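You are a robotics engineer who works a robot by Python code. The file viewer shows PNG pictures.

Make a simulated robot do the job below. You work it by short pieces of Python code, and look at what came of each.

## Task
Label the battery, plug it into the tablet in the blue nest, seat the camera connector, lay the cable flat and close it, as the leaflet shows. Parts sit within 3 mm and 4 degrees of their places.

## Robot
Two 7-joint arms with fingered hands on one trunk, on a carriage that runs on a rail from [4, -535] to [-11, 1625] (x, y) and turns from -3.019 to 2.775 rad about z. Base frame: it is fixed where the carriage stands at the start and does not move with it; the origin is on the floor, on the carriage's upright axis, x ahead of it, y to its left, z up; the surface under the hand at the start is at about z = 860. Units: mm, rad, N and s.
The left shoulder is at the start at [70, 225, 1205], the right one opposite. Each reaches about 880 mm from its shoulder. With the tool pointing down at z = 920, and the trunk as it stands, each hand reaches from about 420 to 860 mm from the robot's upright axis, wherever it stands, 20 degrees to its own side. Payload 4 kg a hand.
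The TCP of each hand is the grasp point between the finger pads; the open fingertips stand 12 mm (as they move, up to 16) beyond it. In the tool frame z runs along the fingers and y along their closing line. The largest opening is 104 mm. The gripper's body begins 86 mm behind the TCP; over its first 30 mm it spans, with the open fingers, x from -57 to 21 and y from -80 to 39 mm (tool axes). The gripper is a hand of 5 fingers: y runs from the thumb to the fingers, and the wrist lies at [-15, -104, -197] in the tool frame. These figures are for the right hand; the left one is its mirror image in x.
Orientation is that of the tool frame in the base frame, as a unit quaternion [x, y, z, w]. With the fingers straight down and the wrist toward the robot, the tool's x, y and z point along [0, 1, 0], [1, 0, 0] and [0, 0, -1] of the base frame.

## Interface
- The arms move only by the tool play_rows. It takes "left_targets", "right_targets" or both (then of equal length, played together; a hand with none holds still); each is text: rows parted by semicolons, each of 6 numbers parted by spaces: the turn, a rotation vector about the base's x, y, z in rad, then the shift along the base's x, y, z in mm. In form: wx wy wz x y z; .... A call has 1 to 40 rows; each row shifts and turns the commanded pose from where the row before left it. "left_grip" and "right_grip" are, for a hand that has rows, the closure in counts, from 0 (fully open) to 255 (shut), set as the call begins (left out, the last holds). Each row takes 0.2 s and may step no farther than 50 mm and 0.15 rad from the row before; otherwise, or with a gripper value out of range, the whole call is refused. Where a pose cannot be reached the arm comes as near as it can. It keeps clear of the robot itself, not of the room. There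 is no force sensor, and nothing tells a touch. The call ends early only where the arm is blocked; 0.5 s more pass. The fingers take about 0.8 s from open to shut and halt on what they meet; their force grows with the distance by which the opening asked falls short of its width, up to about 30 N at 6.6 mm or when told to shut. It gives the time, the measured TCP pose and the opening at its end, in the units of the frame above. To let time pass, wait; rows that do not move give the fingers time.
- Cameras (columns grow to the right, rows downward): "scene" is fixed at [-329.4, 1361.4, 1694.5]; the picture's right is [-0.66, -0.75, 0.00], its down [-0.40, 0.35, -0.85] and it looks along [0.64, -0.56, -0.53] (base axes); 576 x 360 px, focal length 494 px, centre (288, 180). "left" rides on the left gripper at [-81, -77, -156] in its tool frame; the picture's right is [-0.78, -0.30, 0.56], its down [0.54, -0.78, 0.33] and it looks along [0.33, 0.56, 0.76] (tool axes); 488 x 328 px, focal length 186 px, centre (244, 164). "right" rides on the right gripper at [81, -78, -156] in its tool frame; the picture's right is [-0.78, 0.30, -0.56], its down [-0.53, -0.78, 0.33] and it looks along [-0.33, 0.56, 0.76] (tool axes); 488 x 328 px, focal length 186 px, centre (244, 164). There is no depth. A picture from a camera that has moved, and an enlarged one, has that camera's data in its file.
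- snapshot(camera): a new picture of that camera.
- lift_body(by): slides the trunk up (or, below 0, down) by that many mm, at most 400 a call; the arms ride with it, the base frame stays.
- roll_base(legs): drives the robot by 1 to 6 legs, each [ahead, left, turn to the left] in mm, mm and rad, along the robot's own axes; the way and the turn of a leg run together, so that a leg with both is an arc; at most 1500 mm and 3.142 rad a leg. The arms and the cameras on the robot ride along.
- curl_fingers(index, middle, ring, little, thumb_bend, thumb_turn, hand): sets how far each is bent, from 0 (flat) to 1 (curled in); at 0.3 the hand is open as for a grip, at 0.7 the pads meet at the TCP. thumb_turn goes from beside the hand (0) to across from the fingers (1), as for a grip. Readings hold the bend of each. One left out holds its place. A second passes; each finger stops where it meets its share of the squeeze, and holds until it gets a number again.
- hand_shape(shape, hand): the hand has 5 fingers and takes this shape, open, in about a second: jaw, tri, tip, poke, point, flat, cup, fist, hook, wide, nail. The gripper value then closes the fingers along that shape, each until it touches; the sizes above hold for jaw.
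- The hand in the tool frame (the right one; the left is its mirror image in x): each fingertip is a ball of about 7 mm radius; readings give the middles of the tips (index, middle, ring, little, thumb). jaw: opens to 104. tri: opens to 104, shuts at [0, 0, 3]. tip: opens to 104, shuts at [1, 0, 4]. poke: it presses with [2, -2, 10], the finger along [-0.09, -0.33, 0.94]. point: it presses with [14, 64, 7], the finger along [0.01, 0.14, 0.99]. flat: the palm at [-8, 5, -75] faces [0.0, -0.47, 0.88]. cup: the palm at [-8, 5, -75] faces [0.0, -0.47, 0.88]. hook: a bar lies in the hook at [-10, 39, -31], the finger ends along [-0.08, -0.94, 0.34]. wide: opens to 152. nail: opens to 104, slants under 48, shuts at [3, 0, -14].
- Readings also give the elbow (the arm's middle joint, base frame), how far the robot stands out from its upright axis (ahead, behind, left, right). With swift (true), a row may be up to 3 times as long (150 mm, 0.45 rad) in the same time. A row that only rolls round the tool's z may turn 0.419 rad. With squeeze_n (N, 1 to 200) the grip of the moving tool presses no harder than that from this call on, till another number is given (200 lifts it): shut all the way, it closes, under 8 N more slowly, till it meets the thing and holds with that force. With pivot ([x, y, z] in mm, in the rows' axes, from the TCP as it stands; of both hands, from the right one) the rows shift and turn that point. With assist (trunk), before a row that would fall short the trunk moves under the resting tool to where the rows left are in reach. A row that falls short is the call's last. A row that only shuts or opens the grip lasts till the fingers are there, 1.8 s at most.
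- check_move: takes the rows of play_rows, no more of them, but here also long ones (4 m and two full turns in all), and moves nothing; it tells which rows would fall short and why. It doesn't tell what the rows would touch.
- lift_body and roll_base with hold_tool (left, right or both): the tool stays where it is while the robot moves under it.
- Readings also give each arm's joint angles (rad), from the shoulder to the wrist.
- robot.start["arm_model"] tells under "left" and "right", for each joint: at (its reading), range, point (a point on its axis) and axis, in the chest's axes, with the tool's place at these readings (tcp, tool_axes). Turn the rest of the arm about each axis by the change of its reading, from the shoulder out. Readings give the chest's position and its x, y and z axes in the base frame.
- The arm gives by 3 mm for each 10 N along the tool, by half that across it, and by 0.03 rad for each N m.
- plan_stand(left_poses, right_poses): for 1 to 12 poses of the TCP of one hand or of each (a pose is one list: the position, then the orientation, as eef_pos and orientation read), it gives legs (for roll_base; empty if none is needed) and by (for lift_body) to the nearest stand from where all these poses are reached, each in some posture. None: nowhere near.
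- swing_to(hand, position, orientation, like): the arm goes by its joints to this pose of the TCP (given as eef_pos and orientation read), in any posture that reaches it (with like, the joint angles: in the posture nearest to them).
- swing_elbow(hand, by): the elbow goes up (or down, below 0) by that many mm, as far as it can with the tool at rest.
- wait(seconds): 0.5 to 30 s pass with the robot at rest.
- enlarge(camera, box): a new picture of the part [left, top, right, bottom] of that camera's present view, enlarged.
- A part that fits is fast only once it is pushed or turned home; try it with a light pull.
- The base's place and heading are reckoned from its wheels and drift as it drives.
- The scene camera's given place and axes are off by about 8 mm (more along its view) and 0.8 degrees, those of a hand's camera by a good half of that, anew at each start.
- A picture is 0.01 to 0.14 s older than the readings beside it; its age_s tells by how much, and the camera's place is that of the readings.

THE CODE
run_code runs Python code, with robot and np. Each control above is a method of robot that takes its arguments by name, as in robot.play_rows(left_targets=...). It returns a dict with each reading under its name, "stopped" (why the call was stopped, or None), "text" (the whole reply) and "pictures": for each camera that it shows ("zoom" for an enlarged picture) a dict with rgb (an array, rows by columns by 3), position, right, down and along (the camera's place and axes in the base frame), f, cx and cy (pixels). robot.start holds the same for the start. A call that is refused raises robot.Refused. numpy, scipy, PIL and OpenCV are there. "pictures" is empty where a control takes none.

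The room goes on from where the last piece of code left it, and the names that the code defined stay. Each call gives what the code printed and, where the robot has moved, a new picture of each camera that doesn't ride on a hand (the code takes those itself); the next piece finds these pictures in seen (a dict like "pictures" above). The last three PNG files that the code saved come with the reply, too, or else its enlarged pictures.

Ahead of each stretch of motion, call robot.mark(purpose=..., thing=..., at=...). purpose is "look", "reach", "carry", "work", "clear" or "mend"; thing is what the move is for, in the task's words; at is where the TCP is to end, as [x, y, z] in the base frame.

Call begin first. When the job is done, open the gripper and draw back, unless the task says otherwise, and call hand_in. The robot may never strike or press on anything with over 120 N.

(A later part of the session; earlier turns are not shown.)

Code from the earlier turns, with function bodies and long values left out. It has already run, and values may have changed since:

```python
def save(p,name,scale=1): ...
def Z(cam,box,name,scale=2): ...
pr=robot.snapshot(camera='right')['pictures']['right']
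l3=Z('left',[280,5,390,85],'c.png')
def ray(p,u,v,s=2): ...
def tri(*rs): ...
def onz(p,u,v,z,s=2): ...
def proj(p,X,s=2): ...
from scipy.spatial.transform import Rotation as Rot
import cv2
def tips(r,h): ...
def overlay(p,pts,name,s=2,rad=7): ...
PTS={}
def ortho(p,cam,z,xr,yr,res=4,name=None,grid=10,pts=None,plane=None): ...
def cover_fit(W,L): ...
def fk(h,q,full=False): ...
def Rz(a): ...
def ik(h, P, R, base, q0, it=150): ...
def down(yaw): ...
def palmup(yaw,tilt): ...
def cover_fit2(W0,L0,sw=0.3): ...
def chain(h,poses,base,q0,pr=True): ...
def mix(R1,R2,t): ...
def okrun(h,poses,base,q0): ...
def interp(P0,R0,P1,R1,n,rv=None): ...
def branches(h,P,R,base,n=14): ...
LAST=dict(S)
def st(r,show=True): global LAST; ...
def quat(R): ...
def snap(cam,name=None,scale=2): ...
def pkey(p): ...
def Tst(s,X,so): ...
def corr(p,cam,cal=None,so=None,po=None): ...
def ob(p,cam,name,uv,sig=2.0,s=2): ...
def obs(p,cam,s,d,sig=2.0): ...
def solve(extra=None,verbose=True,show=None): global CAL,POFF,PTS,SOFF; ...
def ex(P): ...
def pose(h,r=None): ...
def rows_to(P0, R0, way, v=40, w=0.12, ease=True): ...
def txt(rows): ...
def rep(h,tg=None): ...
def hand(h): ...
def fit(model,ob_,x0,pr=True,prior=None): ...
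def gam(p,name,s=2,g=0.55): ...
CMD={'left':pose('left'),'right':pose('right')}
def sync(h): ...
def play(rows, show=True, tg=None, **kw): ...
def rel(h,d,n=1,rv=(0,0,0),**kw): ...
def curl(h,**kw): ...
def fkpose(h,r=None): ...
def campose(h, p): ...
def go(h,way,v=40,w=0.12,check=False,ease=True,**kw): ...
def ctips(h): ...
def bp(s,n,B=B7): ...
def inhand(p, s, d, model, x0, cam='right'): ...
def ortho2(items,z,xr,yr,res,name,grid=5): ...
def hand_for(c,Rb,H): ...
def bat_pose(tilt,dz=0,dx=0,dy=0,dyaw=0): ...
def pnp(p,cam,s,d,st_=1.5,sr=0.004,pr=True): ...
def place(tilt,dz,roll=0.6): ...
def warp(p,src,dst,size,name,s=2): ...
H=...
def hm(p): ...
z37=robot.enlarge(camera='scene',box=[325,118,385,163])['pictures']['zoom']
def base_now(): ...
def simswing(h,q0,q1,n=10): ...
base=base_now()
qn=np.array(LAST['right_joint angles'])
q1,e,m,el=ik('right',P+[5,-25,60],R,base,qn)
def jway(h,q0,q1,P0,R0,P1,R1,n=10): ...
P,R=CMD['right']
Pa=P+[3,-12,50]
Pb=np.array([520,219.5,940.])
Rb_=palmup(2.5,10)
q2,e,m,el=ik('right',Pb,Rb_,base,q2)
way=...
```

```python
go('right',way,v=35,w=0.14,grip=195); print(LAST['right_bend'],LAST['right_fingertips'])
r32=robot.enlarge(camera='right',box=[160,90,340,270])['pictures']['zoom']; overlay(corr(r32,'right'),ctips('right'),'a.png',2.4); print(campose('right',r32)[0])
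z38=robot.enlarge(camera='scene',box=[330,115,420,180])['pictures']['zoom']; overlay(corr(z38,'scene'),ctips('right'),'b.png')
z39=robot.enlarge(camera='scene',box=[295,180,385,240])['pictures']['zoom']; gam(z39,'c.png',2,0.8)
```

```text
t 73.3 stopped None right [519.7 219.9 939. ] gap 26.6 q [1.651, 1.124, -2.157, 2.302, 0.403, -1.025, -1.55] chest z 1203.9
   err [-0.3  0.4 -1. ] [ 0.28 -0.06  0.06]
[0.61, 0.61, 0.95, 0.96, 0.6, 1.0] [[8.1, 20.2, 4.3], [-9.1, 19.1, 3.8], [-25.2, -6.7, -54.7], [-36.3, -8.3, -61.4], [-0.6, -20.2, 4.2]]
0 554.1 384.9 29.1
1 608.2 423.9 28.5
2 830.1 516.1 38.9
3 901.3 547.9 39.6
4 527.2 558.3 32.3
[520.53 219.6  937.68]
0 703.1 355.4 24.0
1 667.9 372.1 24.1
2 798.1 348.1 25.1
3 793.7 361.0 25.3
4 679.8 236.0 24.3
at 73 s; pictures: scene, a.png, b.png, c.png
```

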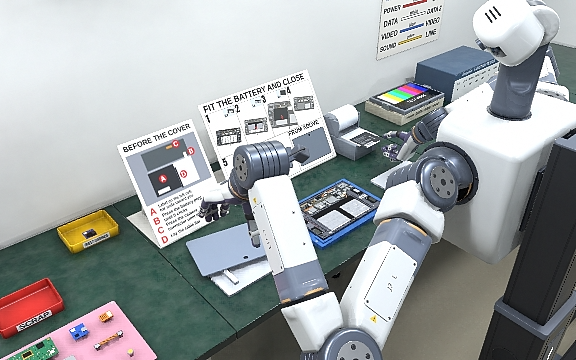

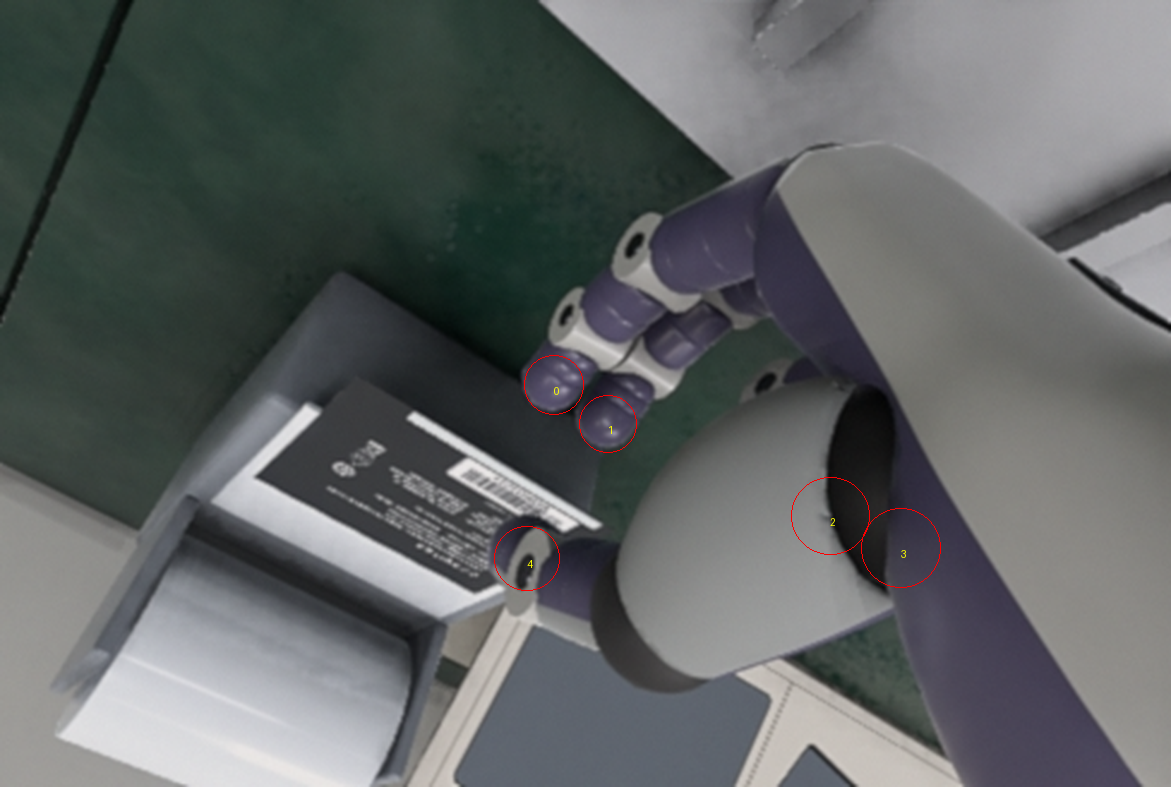

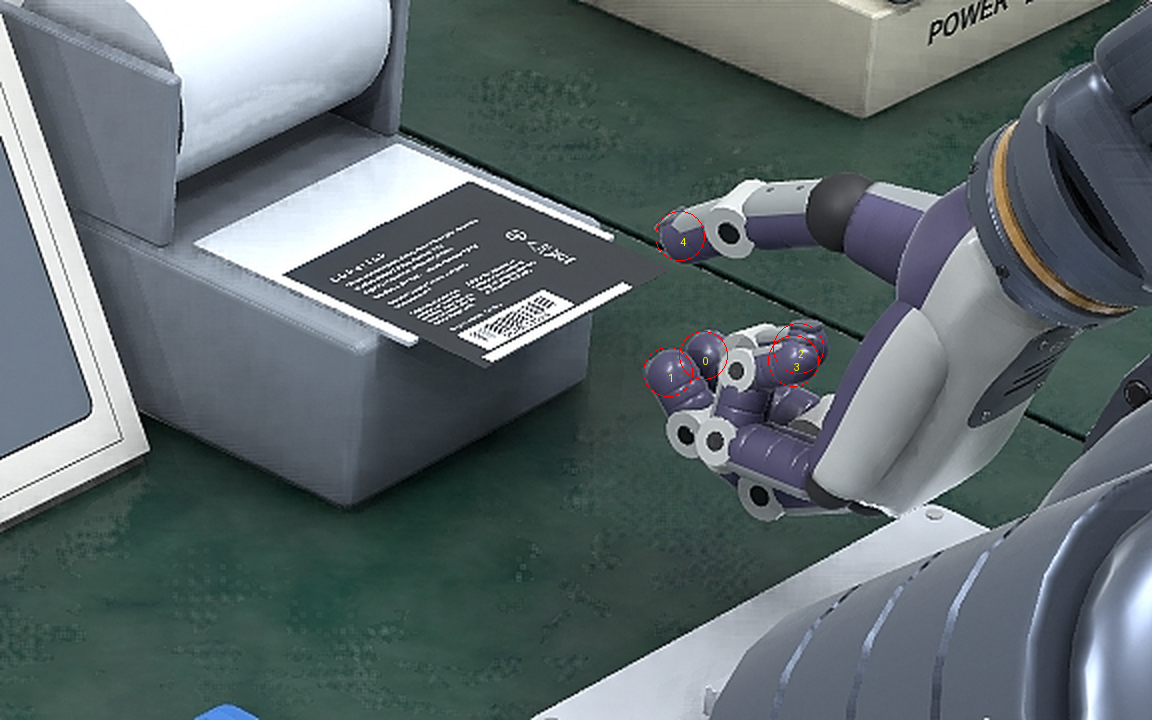

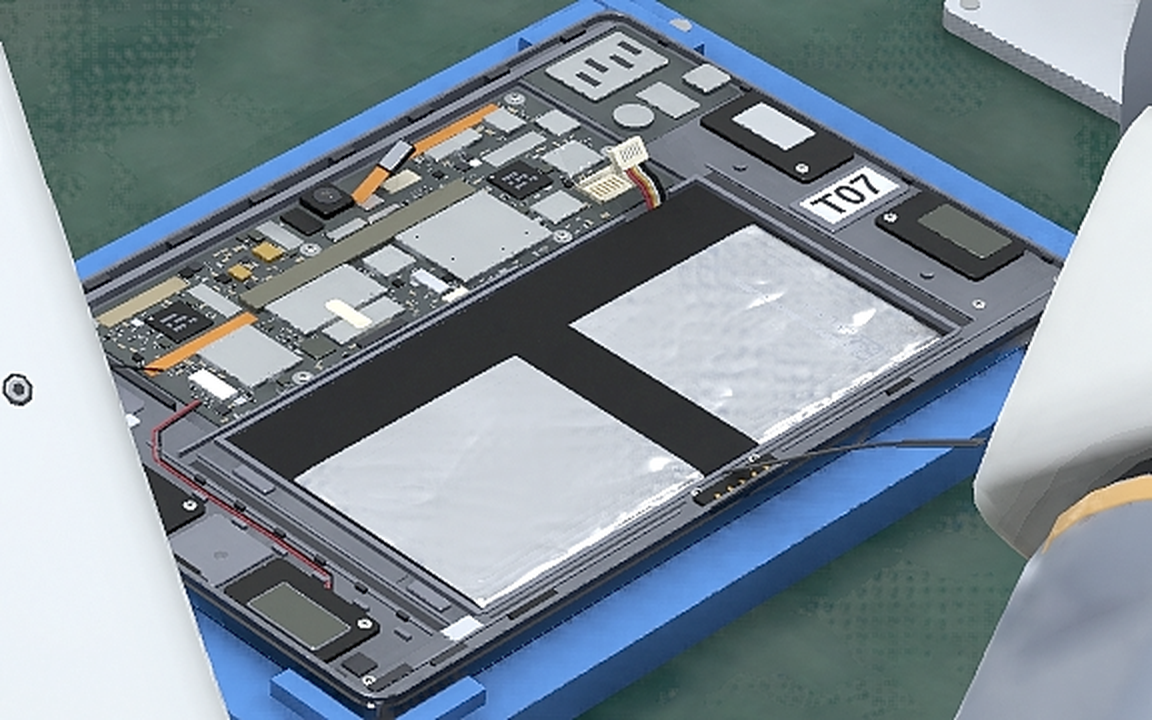

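```python
def ontool(q,uv,h,x,s=2):
    P,R=CMD[h]; o,d=ray(q,*uv,s); o=R.T@(o-P); d=R.T@d; return o+d*(x-o[0])/d[0]
q=corr(z38,'scene')
for n,uv,x in [('mid DIP',(683,433),-17),('mid PIP',(760,496),-19),('lit DIP',(737,371),-45),('lit PIP',(715,441),-50),('lit MCP',(822,490),-52),('thumb IP',(728,232),-9),('mid tip',(668,372),-9),('hand back',(890,517),-20)]: print(n,ontool(q,uv,'right',x).round(1))
q=corr(r32,'right')
for n,uv,x in [('idx DIP',(567,316),16),('idx PIP',(635,244),18),('thumb IP',(527,570),9)]: print(n,ontool(q,uv,'right',x,2.4).round(1))
print(tri(ray(corr(z38,'scene'),485,366),ray(corr(l3,'left'),427,505)), tri(ray(corr(z38,'scene'),283,274),ray(q,474,594,2.4)),tri(ray(corr(z38,'scene'),472,181),ray(q,257,477,2.4)),tri(ray(corr(z38,'scene'),628,283),ray(q,406,418,2.4)))
```

```text
mid DIP [-17.   32.9  -7. ]
mid PIP [-19.   45.5 -35.1]
lit DIP [-45.   -5.7 -48.6]
lit PIP [-50.   14.6 -44. ]
lit MCP [-52.   20.1 -81.4]
thumb IP [ -9.  -29.  -19.5]
mid tip [-9.  19.1  3.8]
hand back [-20.   40.9 -80.4]
idx DIP [16.  31.7 -6. ]
idx PIP [ 18.   39.9 -30.7]
thumb IP [  9.  -29.3 -16.1]
(array([557.86, 264.86, 919.66]), [0.2, 0.2]) (array([635.08, 268.58, 920.18]), [0.1, 0.1]) (array([637.17, 182.07, 920.79]), [0.3, 0.3]) (array([563.74, 195.17, 920.57]), [0.4, 0.4])
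at 73 s; pictures: none, as the robot has not moved
```

```python
Rl=palmup(2.5,7); pin=np.array([568.3,222.0,920.3]); Pl=pin-Rl@np.array([0,-0.5,3.7])
go('right',[(Pl+[-22,-1,2],Rl),(Pl,Rl)],v=[16,10]); print(LAST['right_bend'],LAST['right_fingertips'])
r33=robot.enlarge(camera='right',box=[160,110,320,270])['pictures']['zoom']; overlay(corr(r33,'right'),ctips('right'),'a.png',2.4); print(campose('right',r33)[0],Pl)
z40=robot.enlarge(camera='scene',box=[340,120,400,165])['pictures']['zoom']; overlay(corr(z40,'scene'),ctips('right'),'b.png')
```

```text
t 74.9 stopped None right [564.3 220.7 918.9] gap 26.6 q [1.576, 1.03, -2.131, 2.14, 0.325, -0.955, -1.496] chest z 1203.9
   err [-0.27 -1.14 -1.35] [ 0.02  0.11 -0.32]
[0.61, 0.61, 0.95, 0.96, 0.6, 1.0] [[8.1, 20.2, 4.3], [-9.1, 19.1, 3.8], [-25.2, -6.7, -54.7], [-36.3, -8.3, -61.4], [-0.6, -20.2, 4.2]]
0 602.4 343.5 32.7
1 663.1 387.2 31.9
2 912.6 491.0 43.6
3 992.6 526.7 44.4
4 572.7 538.4 36.3
[564.96 219.6  917.42] [564.57 221.84 920.25]
0 650.2 438.8 33.8
1 599.5 462.7 34.0
2 781.4 444.8 35.4
3 774.0 464.8 35.6
4 622.9 272.8 34.3
at 75 s; pictures: scene, a.png, b.png
```

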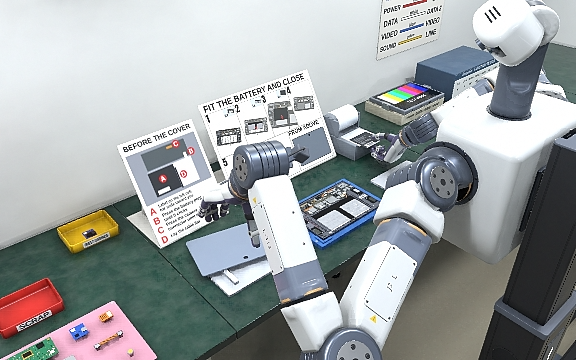

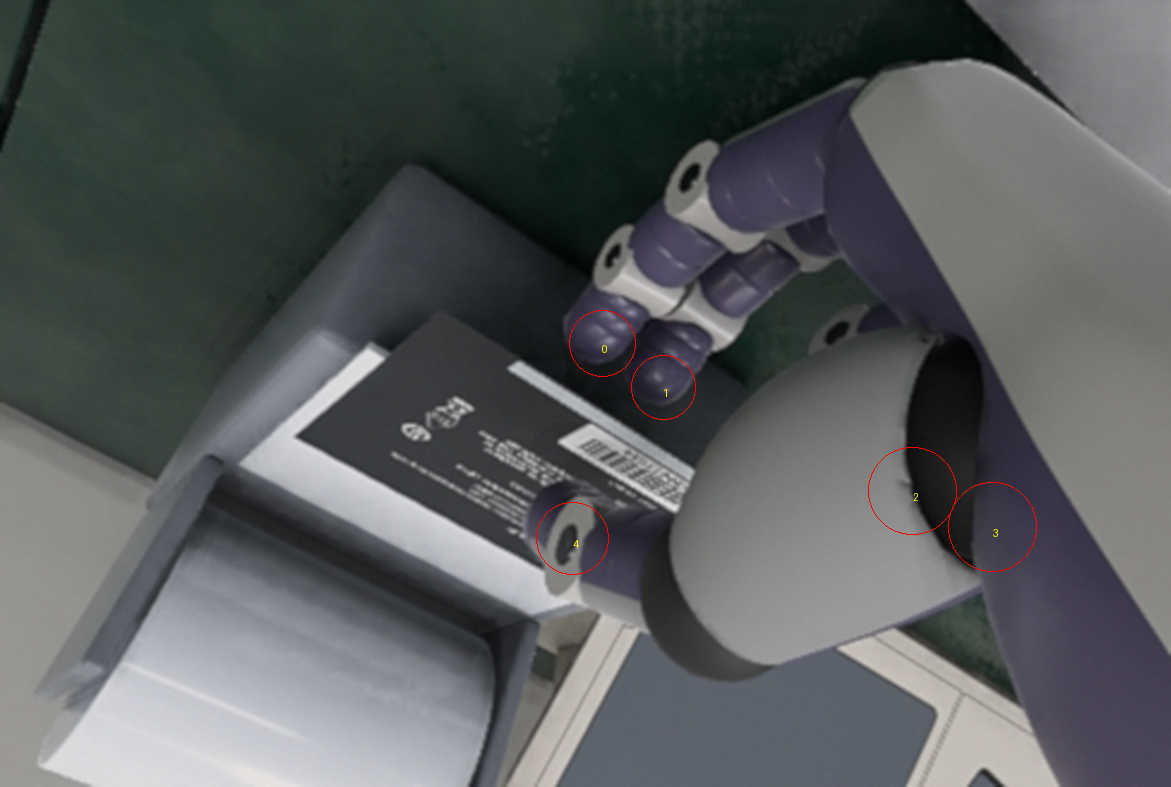

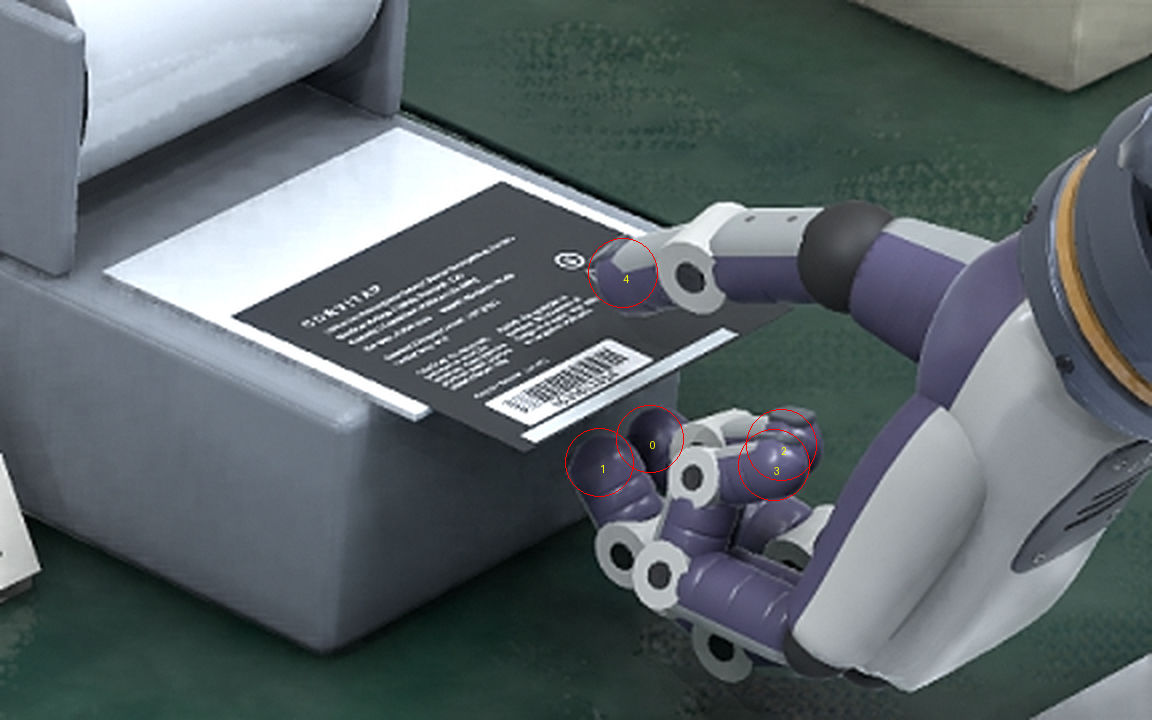

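```python
CMD['right']=(CMD['right'][0]+[0,-0.8,-1.3],CMD['right'][1])
go('right',[(Pl,Rl)],show=False)
rel('right',[0,0,0],1,grip=255,squeeze_n=10); print(LAST['right_bend'],LAST['right_fingertips'])
r34=robot.enlarge(camera='right',box=[160,110,320,270])['pictures']['zoom']; gam(r34,'a.png',2.4,0.8)
z41=robot.enlarge(camera='scene',box=[340,120,400,165])['pictures']['zoom']; gam(z41,'b.png',2,0.8)
```

```text
t 77.1 stopped None right [564.  221.9 920.9] gap 1.9 q [1.58, 1.028, -2.129, 2.14, 0.332, -0.956, -1.497] chest z 1203.9
   err [-0.57  0.06  0.65] [ 0.02  0.22 -0.21]
[0.71, 0.71, 0.96, 0.97, 0.68, 1.0] [[7.9, 4.5, 3.3], [-8.0, 4.4, 2.4], [-25.1, -7.0, -56.7], [-36.6, -8.1, -62.2], [0.0, -7.5, 1.6]]
at 77 s; pictures: scene, a.png, b.png
```

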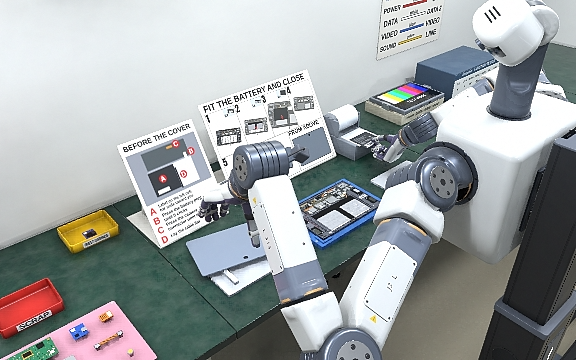

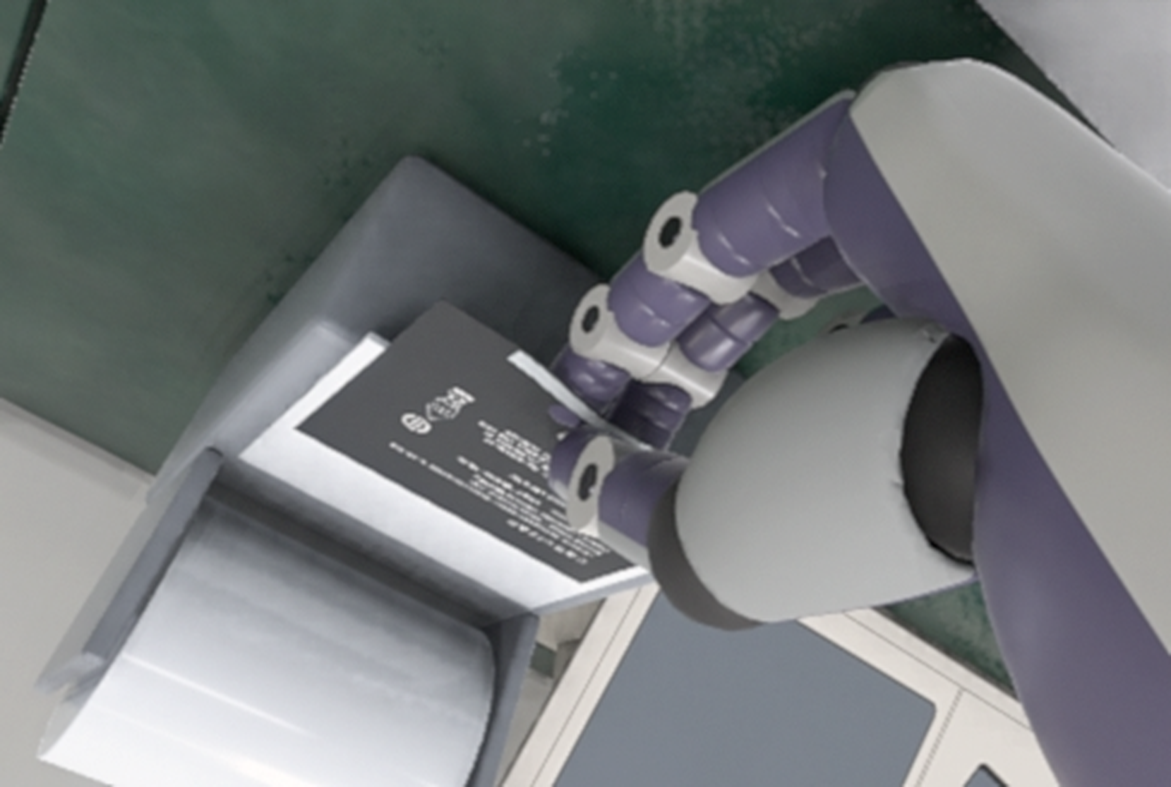

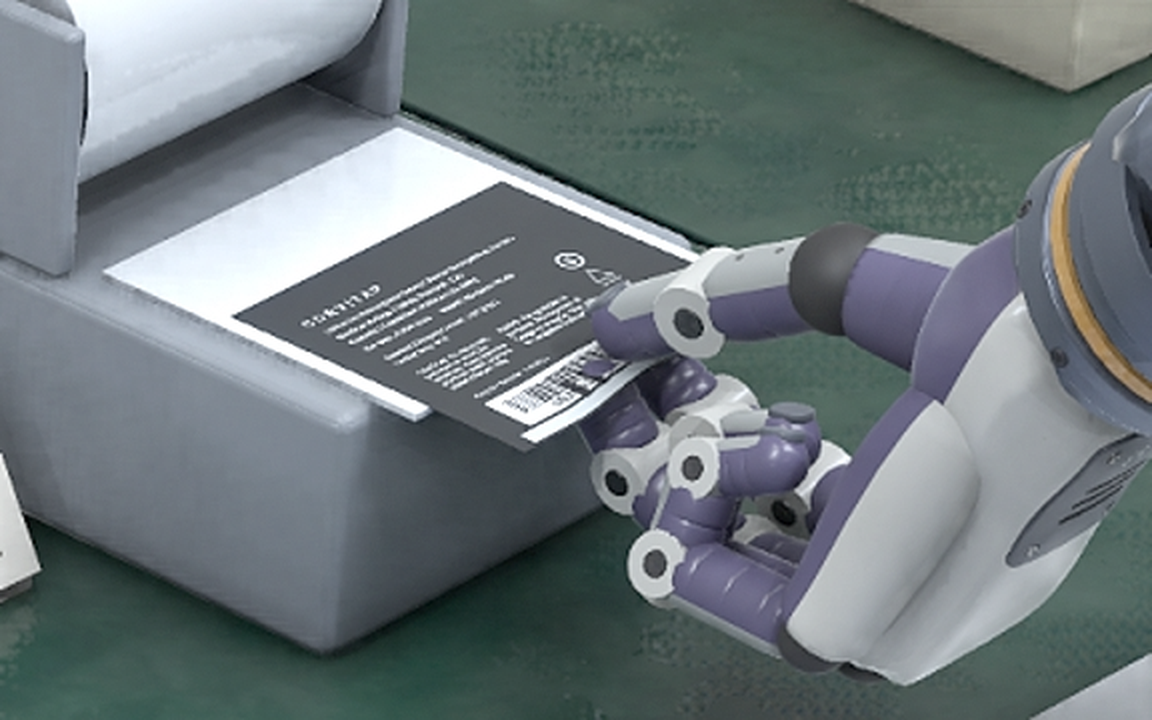

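```python
robot.mark(purpose='work',thing='label',at=[570,222,975])
def pinch_pose(p,yaw,tilt): R=palmup(yaw,tilt); return np.array(p,float)-R@np.array([0,-1.5,2.5]),R
pin0=CMD['right'][0]+CMD['right'][1]@np.array([0,-1.5,2.5]); print(pin0)
go('right',[pinch_pose(pin0+[2,0,13],2.5,15)],v=4,w=0.05); print(LAST['right_bend'],LAST['right_fingertips'])
r35=robot.enlarge(camera='right',box=[160,110,320,270])['pictures']['zoom']; gam(r35,'a.png',2.4,0.8)
z42=robot.enlarge(camera='scene',box=[340,120,400,165])['pictures']['zoom']; gam(z42,'b.png',2,0.8)
```

```text
[567.23 221.95 921.44]
t 78.4 stopped None right [566.3 221.9 932.4] gap 0.0 q [1.703, 1.011, -2.138, 2.121, 0.653, -0.948, -1.674] chest z 1204.7
   err [-0.13  0.07 -1.24] [ 0.08  0.4  -0.08]
[0.71, 0.7, 1.0, 1.0, 0.69, 1.0] [[8.7, 5.0, 3.9], [-8.5, 4.8, 5.1], [-24.4, -5.0, -65.4], [-37.5, -6.0, -70.6], [0.1, -6.7, 1.8]]
at 78 s; pictures: scene, a.png, b.png
```

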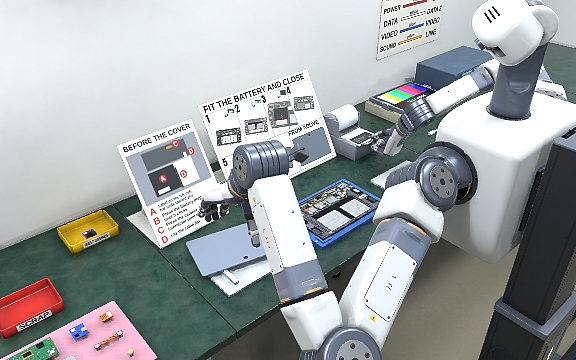

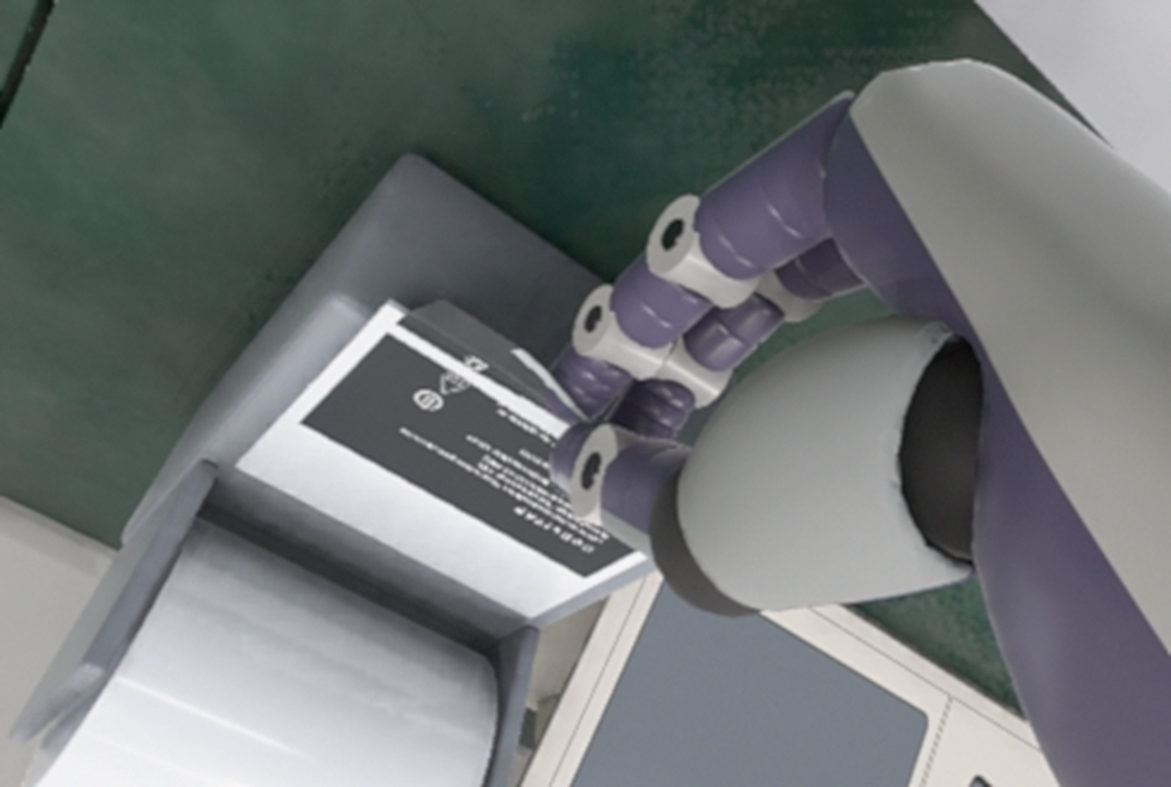

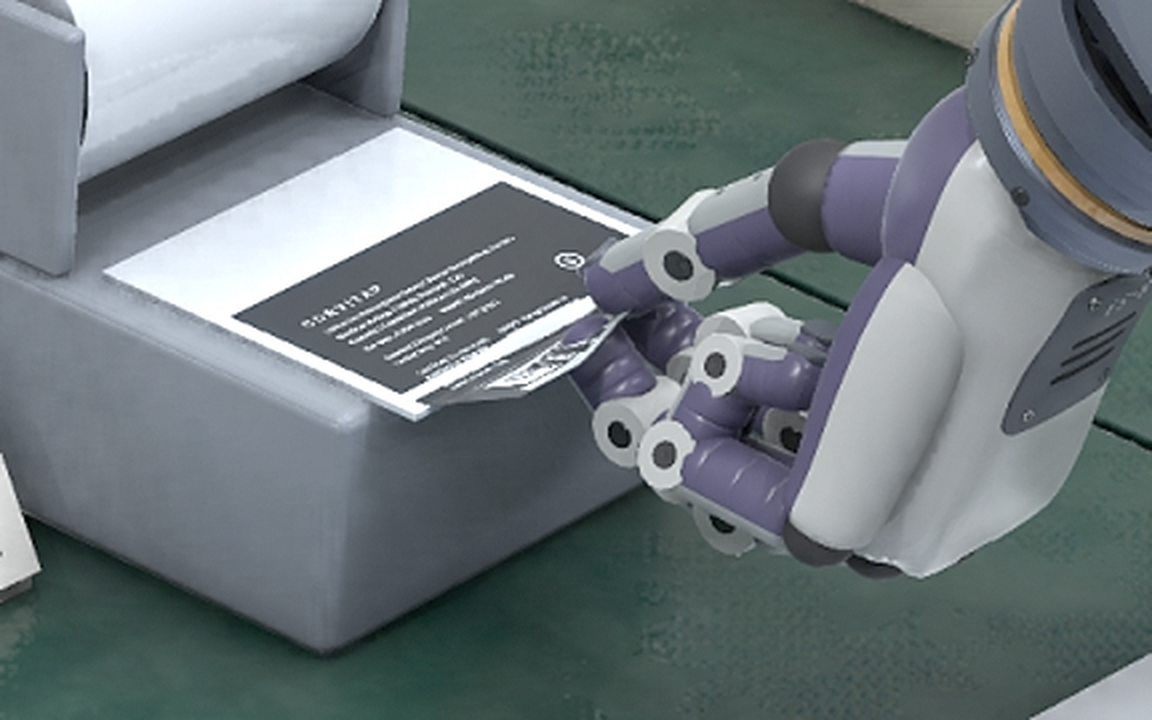

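```python
go('right',[pinch_pose(pin0+[6,0,24],2.5,24)],v=4,w=0.05); print(LAST['right_bend'],LAST['right_fingertips'])
r36=robot.enlarge(camera='right',box=[160,110,320,270])['pictures']['zoom']; gam(r36,'a.png',2.4,0.8)
z43=robot.enlarge(camera='scene',box=[340,115,400,160])['pictures']['zoom']; gam(z43,'b.png',2,0.8)
```

```text
t 79.8 stopped None right [570.3 222.6 945.7] gap 0.0 q [1.817, 0.97, -2.143, 2.054, 1.009, -0.962, -1.885] chest z 1204.8
   err [-0.04  0.77  0.61] [0.   0.49 0.31]
[0.7, 0.68, 1.0, 1.0, 0.7, 1.0] [[7.8, 4.5, 3.0], [-6.4, 7.0, 5.2], [-24.8, -3.3, -64.7], [-36.9, -5.4, -70.4], [0.2, -7.1, 2.7]]
at 80 s; pictures: scene, a.png, b.png
```

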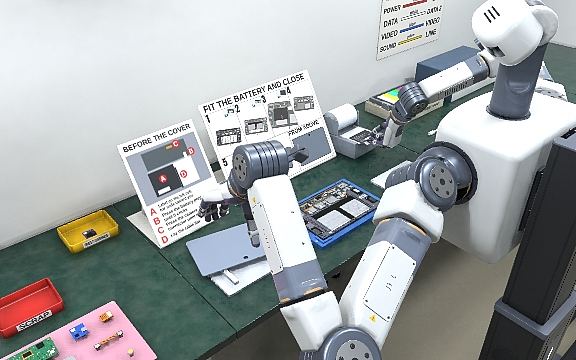

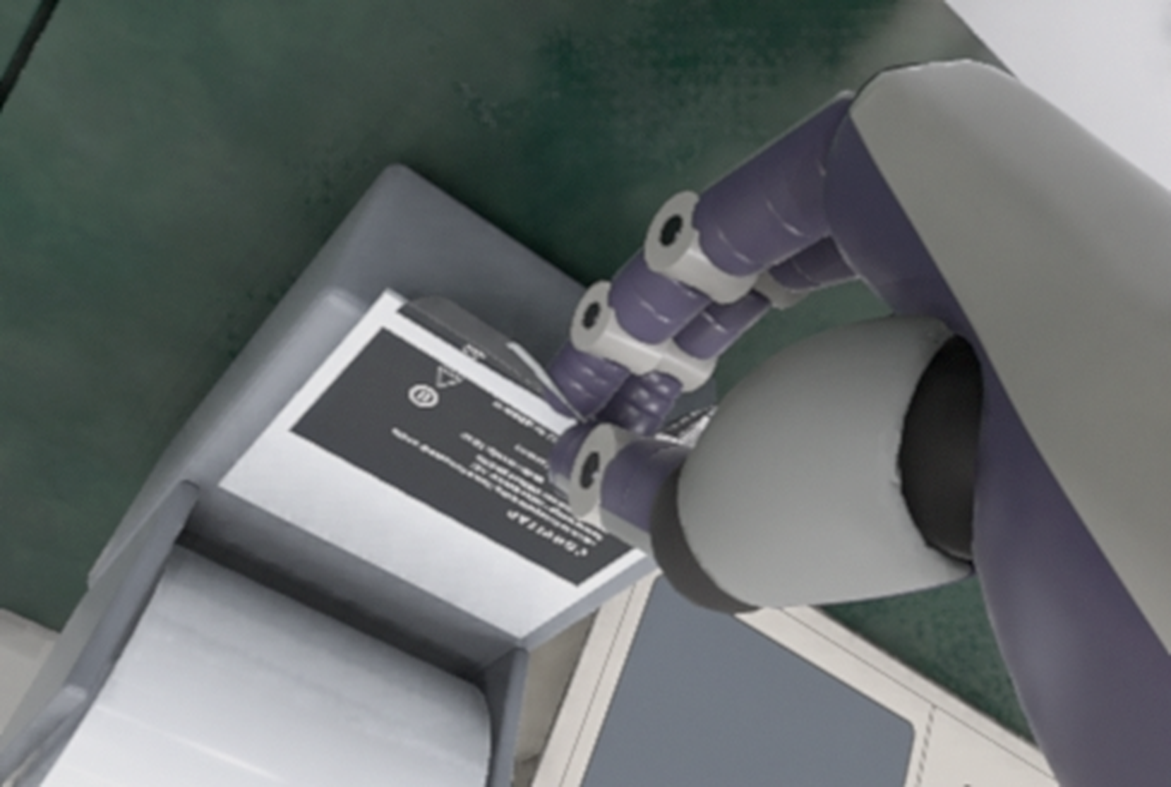

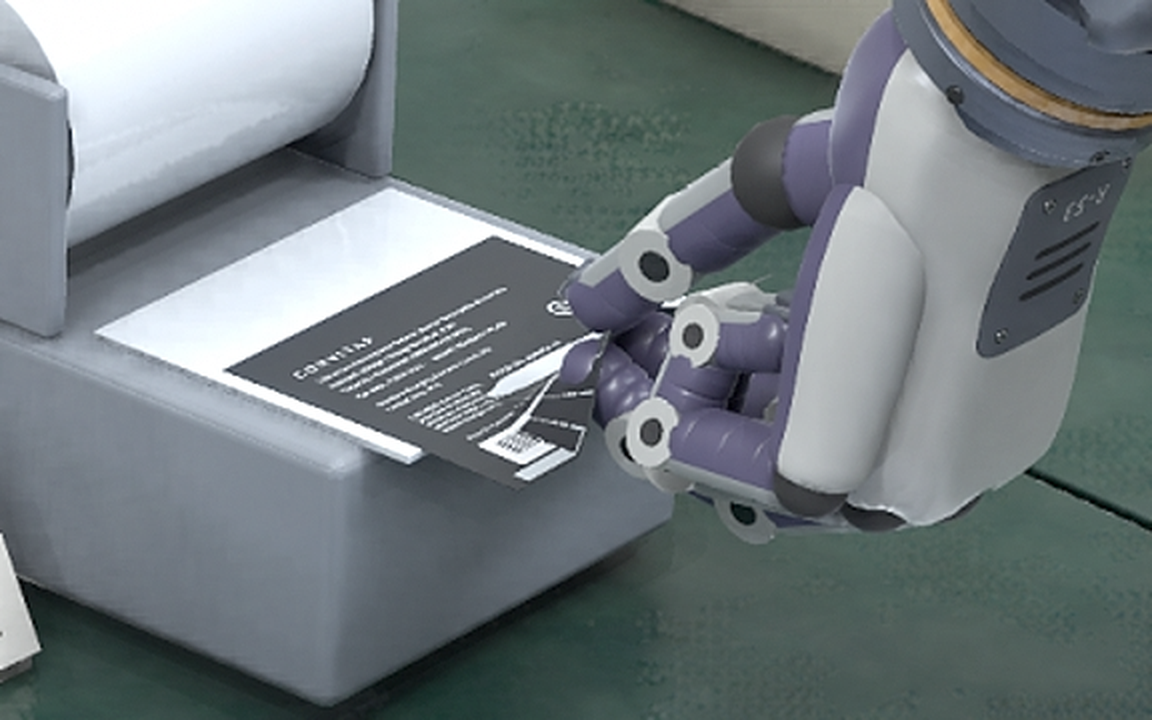

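```python
z44=robot.enlarge(camera='scene',box=[358,128,388,148])['pictures']['zoom']; gam(z44,'a.png',2,0.8)
rz=robot.enlarge(camera='right',box=[195,160,285,235])['pictures']['zoom']; gam(rz,'b.png',2.4,0.7)
z45=robot.enlarge(camera='scene',box=[320,100,420,170])['pictures']['zoom']; gam(z45,'c.png',2,0.8)
print(tri(ray(corr(z43,'scene'),226,370),ray(corr(r36,'right'),578,585,2.4)),tri(ray(corr(z43,'scene'),494,236),ray(corr(r36,'right'),288,430,2.4)),tri(ray(corr(z43,'scene'),96,332),ray(corr(r36,'right'),521,638,2.4)),tri(ray(corr(z43,'scene'),394,188),ray(corr(r36,'right'),219,486,2.4)))
```

```text
(array([637.15, 268.61, 924.99]), [0.3, 0.3]) (array([642.  , 180.82, 924.74]), [0.1, 0.1]) (array([669.12, 274.36, 923.48]), [0.1, 0.1]) (array([672.96, 178.53, 923.93]), [0.2, 0.2])
at 80 s; pictures: a.png, b.png, c.png
```

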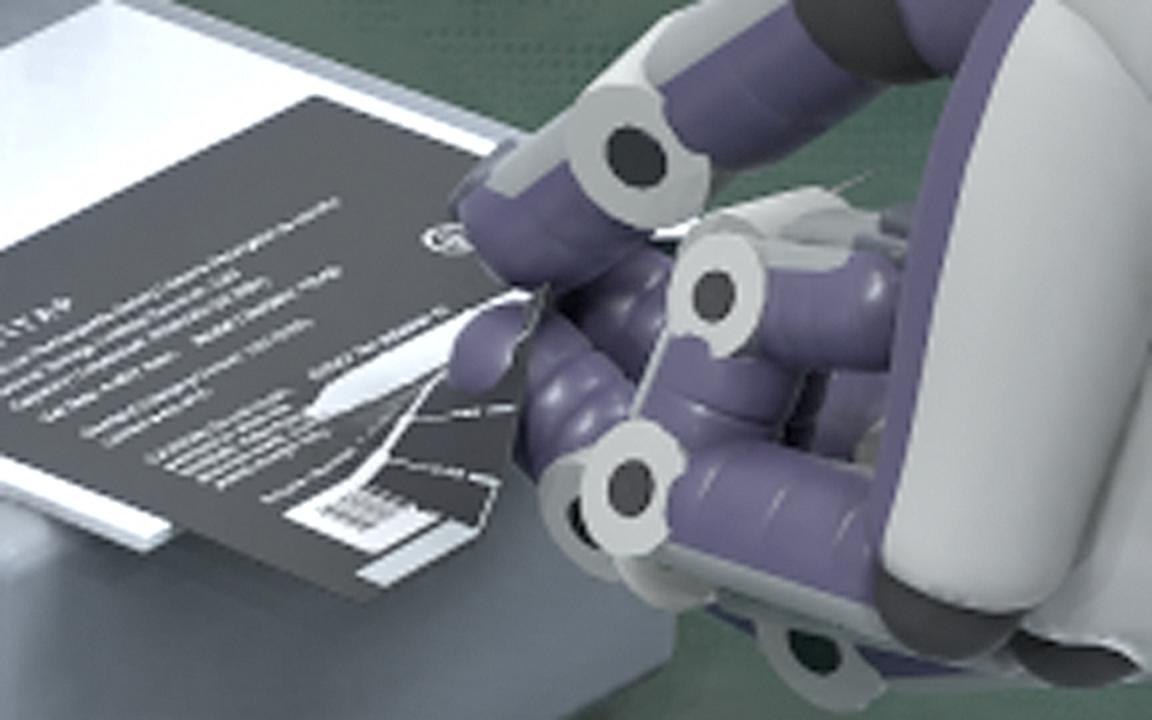

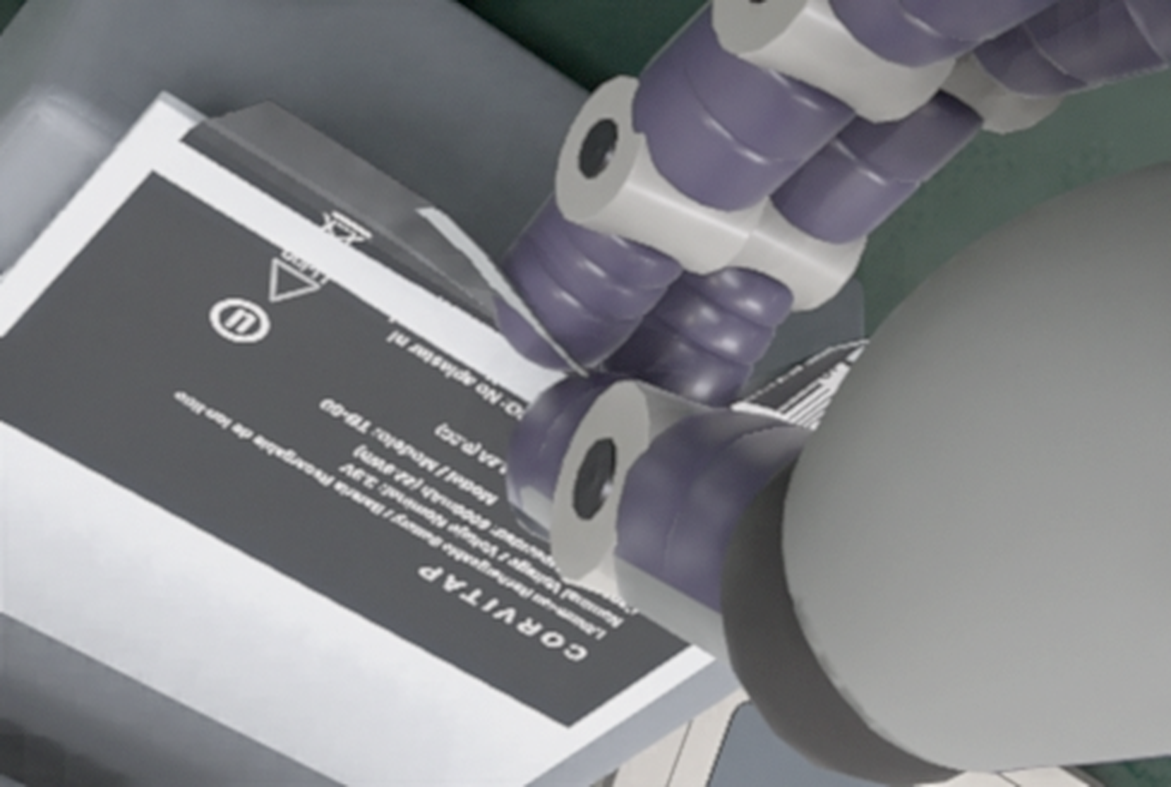

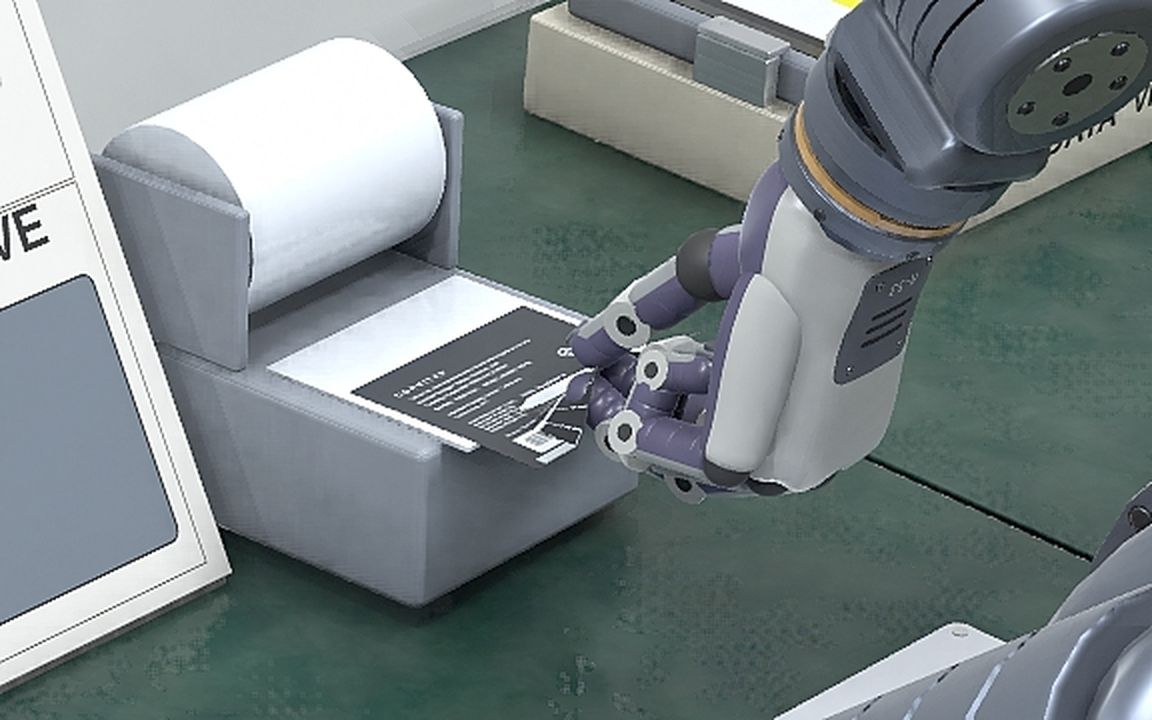

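```python
robot.mark(purpose='mend',thing='label',at=[565,222,924])
go('right',[pinch_pose(pin0+[2.5,0,13],2.5,15),pinch_pose(pin0+[1,0,3],2.5,8)],v=5,w=0.06); print(LAST['right_bend'],LAST['right_fingertips'])
r37=robot.enlarge(camera='right',box=[160,110,320,270])['pictures']['zoom']; gam(r37,'a.png',2.4,0.8)
z46=robot.enlarge(camera='scene',box=[340,120,400,165])['pictures']['zoom']; gam(z46,'b.png',2,0.8)
```

```text
t 81.4 stopped None right [563.8 223.5 927.2] gap 0.0 q [1.602, 1.031, -2.128, 2.149, 0.37, -0.958, -1.52] chest z 1204.8
   err [-1.75  1.66  3.9 ] [ 0.22 -0.14 -0.16]
[0.71, 0.71, 1.0, 1.0, 0.69, 1.0] [[8.0, 3.1, 1.7], [-5.8, 3.8, 3.6], [-24.8, -3.3, -64.7], [-36.9, -5.4, -70.4], [0.5, -8.1, 3.0]]
at 81 s; pictures: scene, a.png, b.png
```

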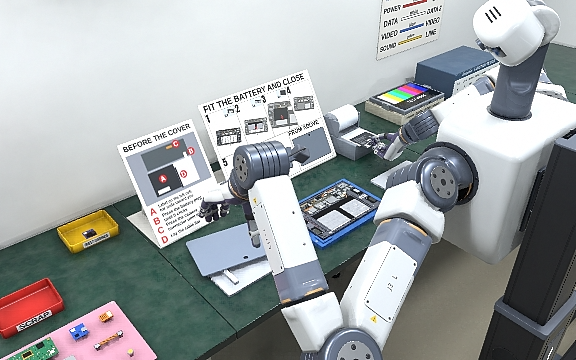

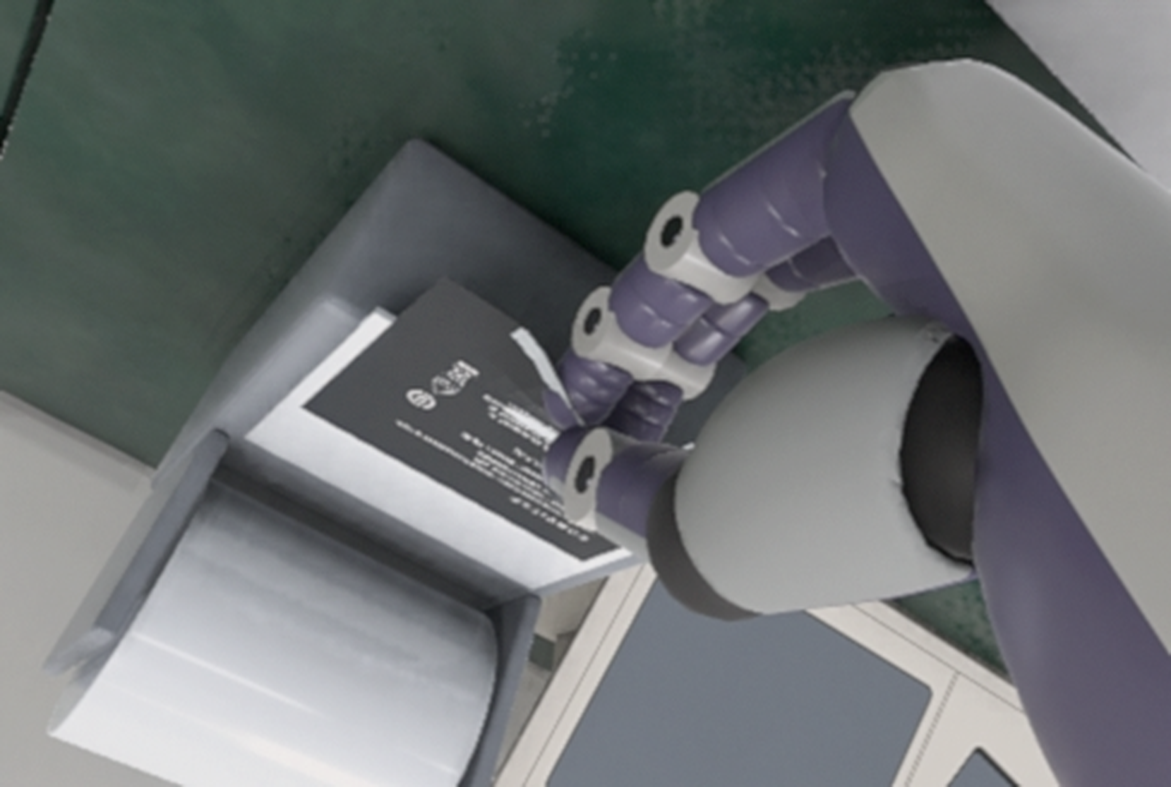

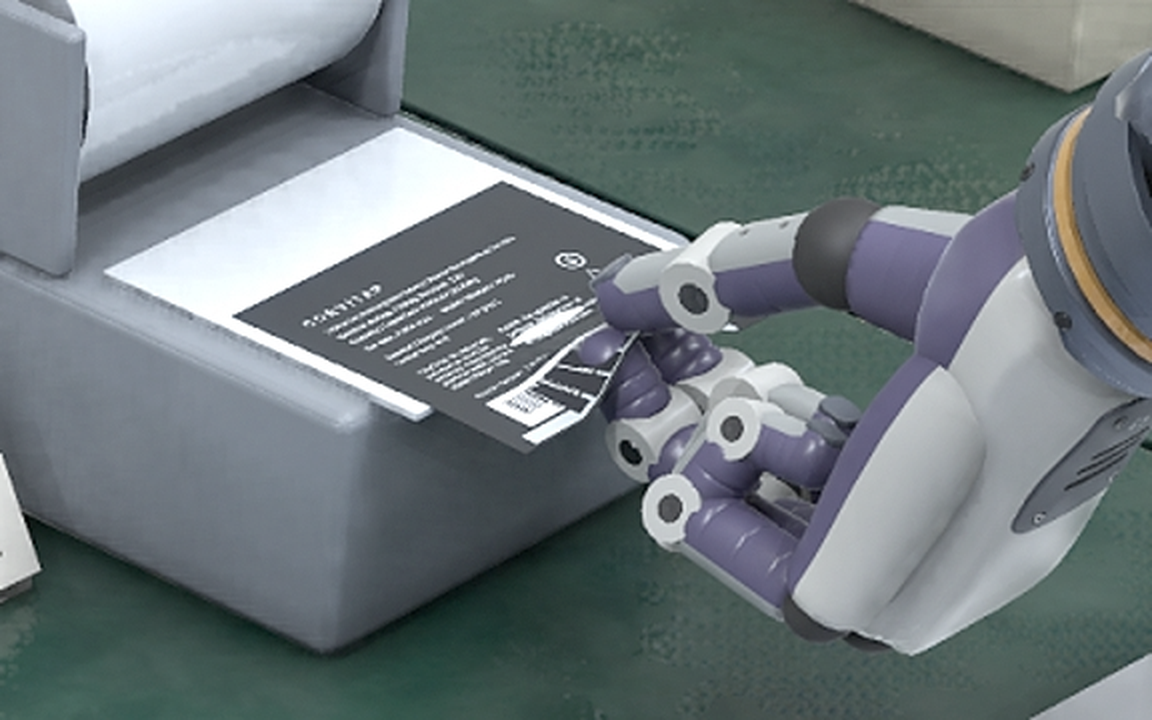

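```python
robot.mark(purpose='work',thing='label',at=[520,222,925])
go('right',[pinch_pose(pin0+[0,-0.8,-1.5],2.5,7),pinch_pose(pin0+[-8,-1.1,-1.5],2.5,7)],v=3,w=0.06); print(LAST['right_bend'],LAST['right_fingertips'])
r38=robot.enlarge(camera='right',box=[160,110,320,270])['pictures']['zoom']; gam(r38,'a.png',2.4,0.8)
z47=robot.enlarge(camera='scene',box=[340,120,400,165])['pictures']['zoom']; gam(z47,'b.png',2,0.8)
```

```text
t 83.1 stopped None right [559.1 222.  922.3] gap 0.0 q [1.571, 1.044, -2.126, 2.159, 0.304, -0.962, -1.492] chest z 1205.4
   err [2.53 1.26 3.55] [ 0.18 -0.46  0.36]
[0.71, 0.71, 1.0, 1.0, 0.7, 1.0] [[7.7, 3.5, 2.9], [-6.4, 2.1, 4.6], [-24.8, -3.3, -64.7], [-36.9, -5.4, -70.4], [-0.3, -8.6, 3.3]]
at 83 s; pictures: scene, a.png, b.png
```

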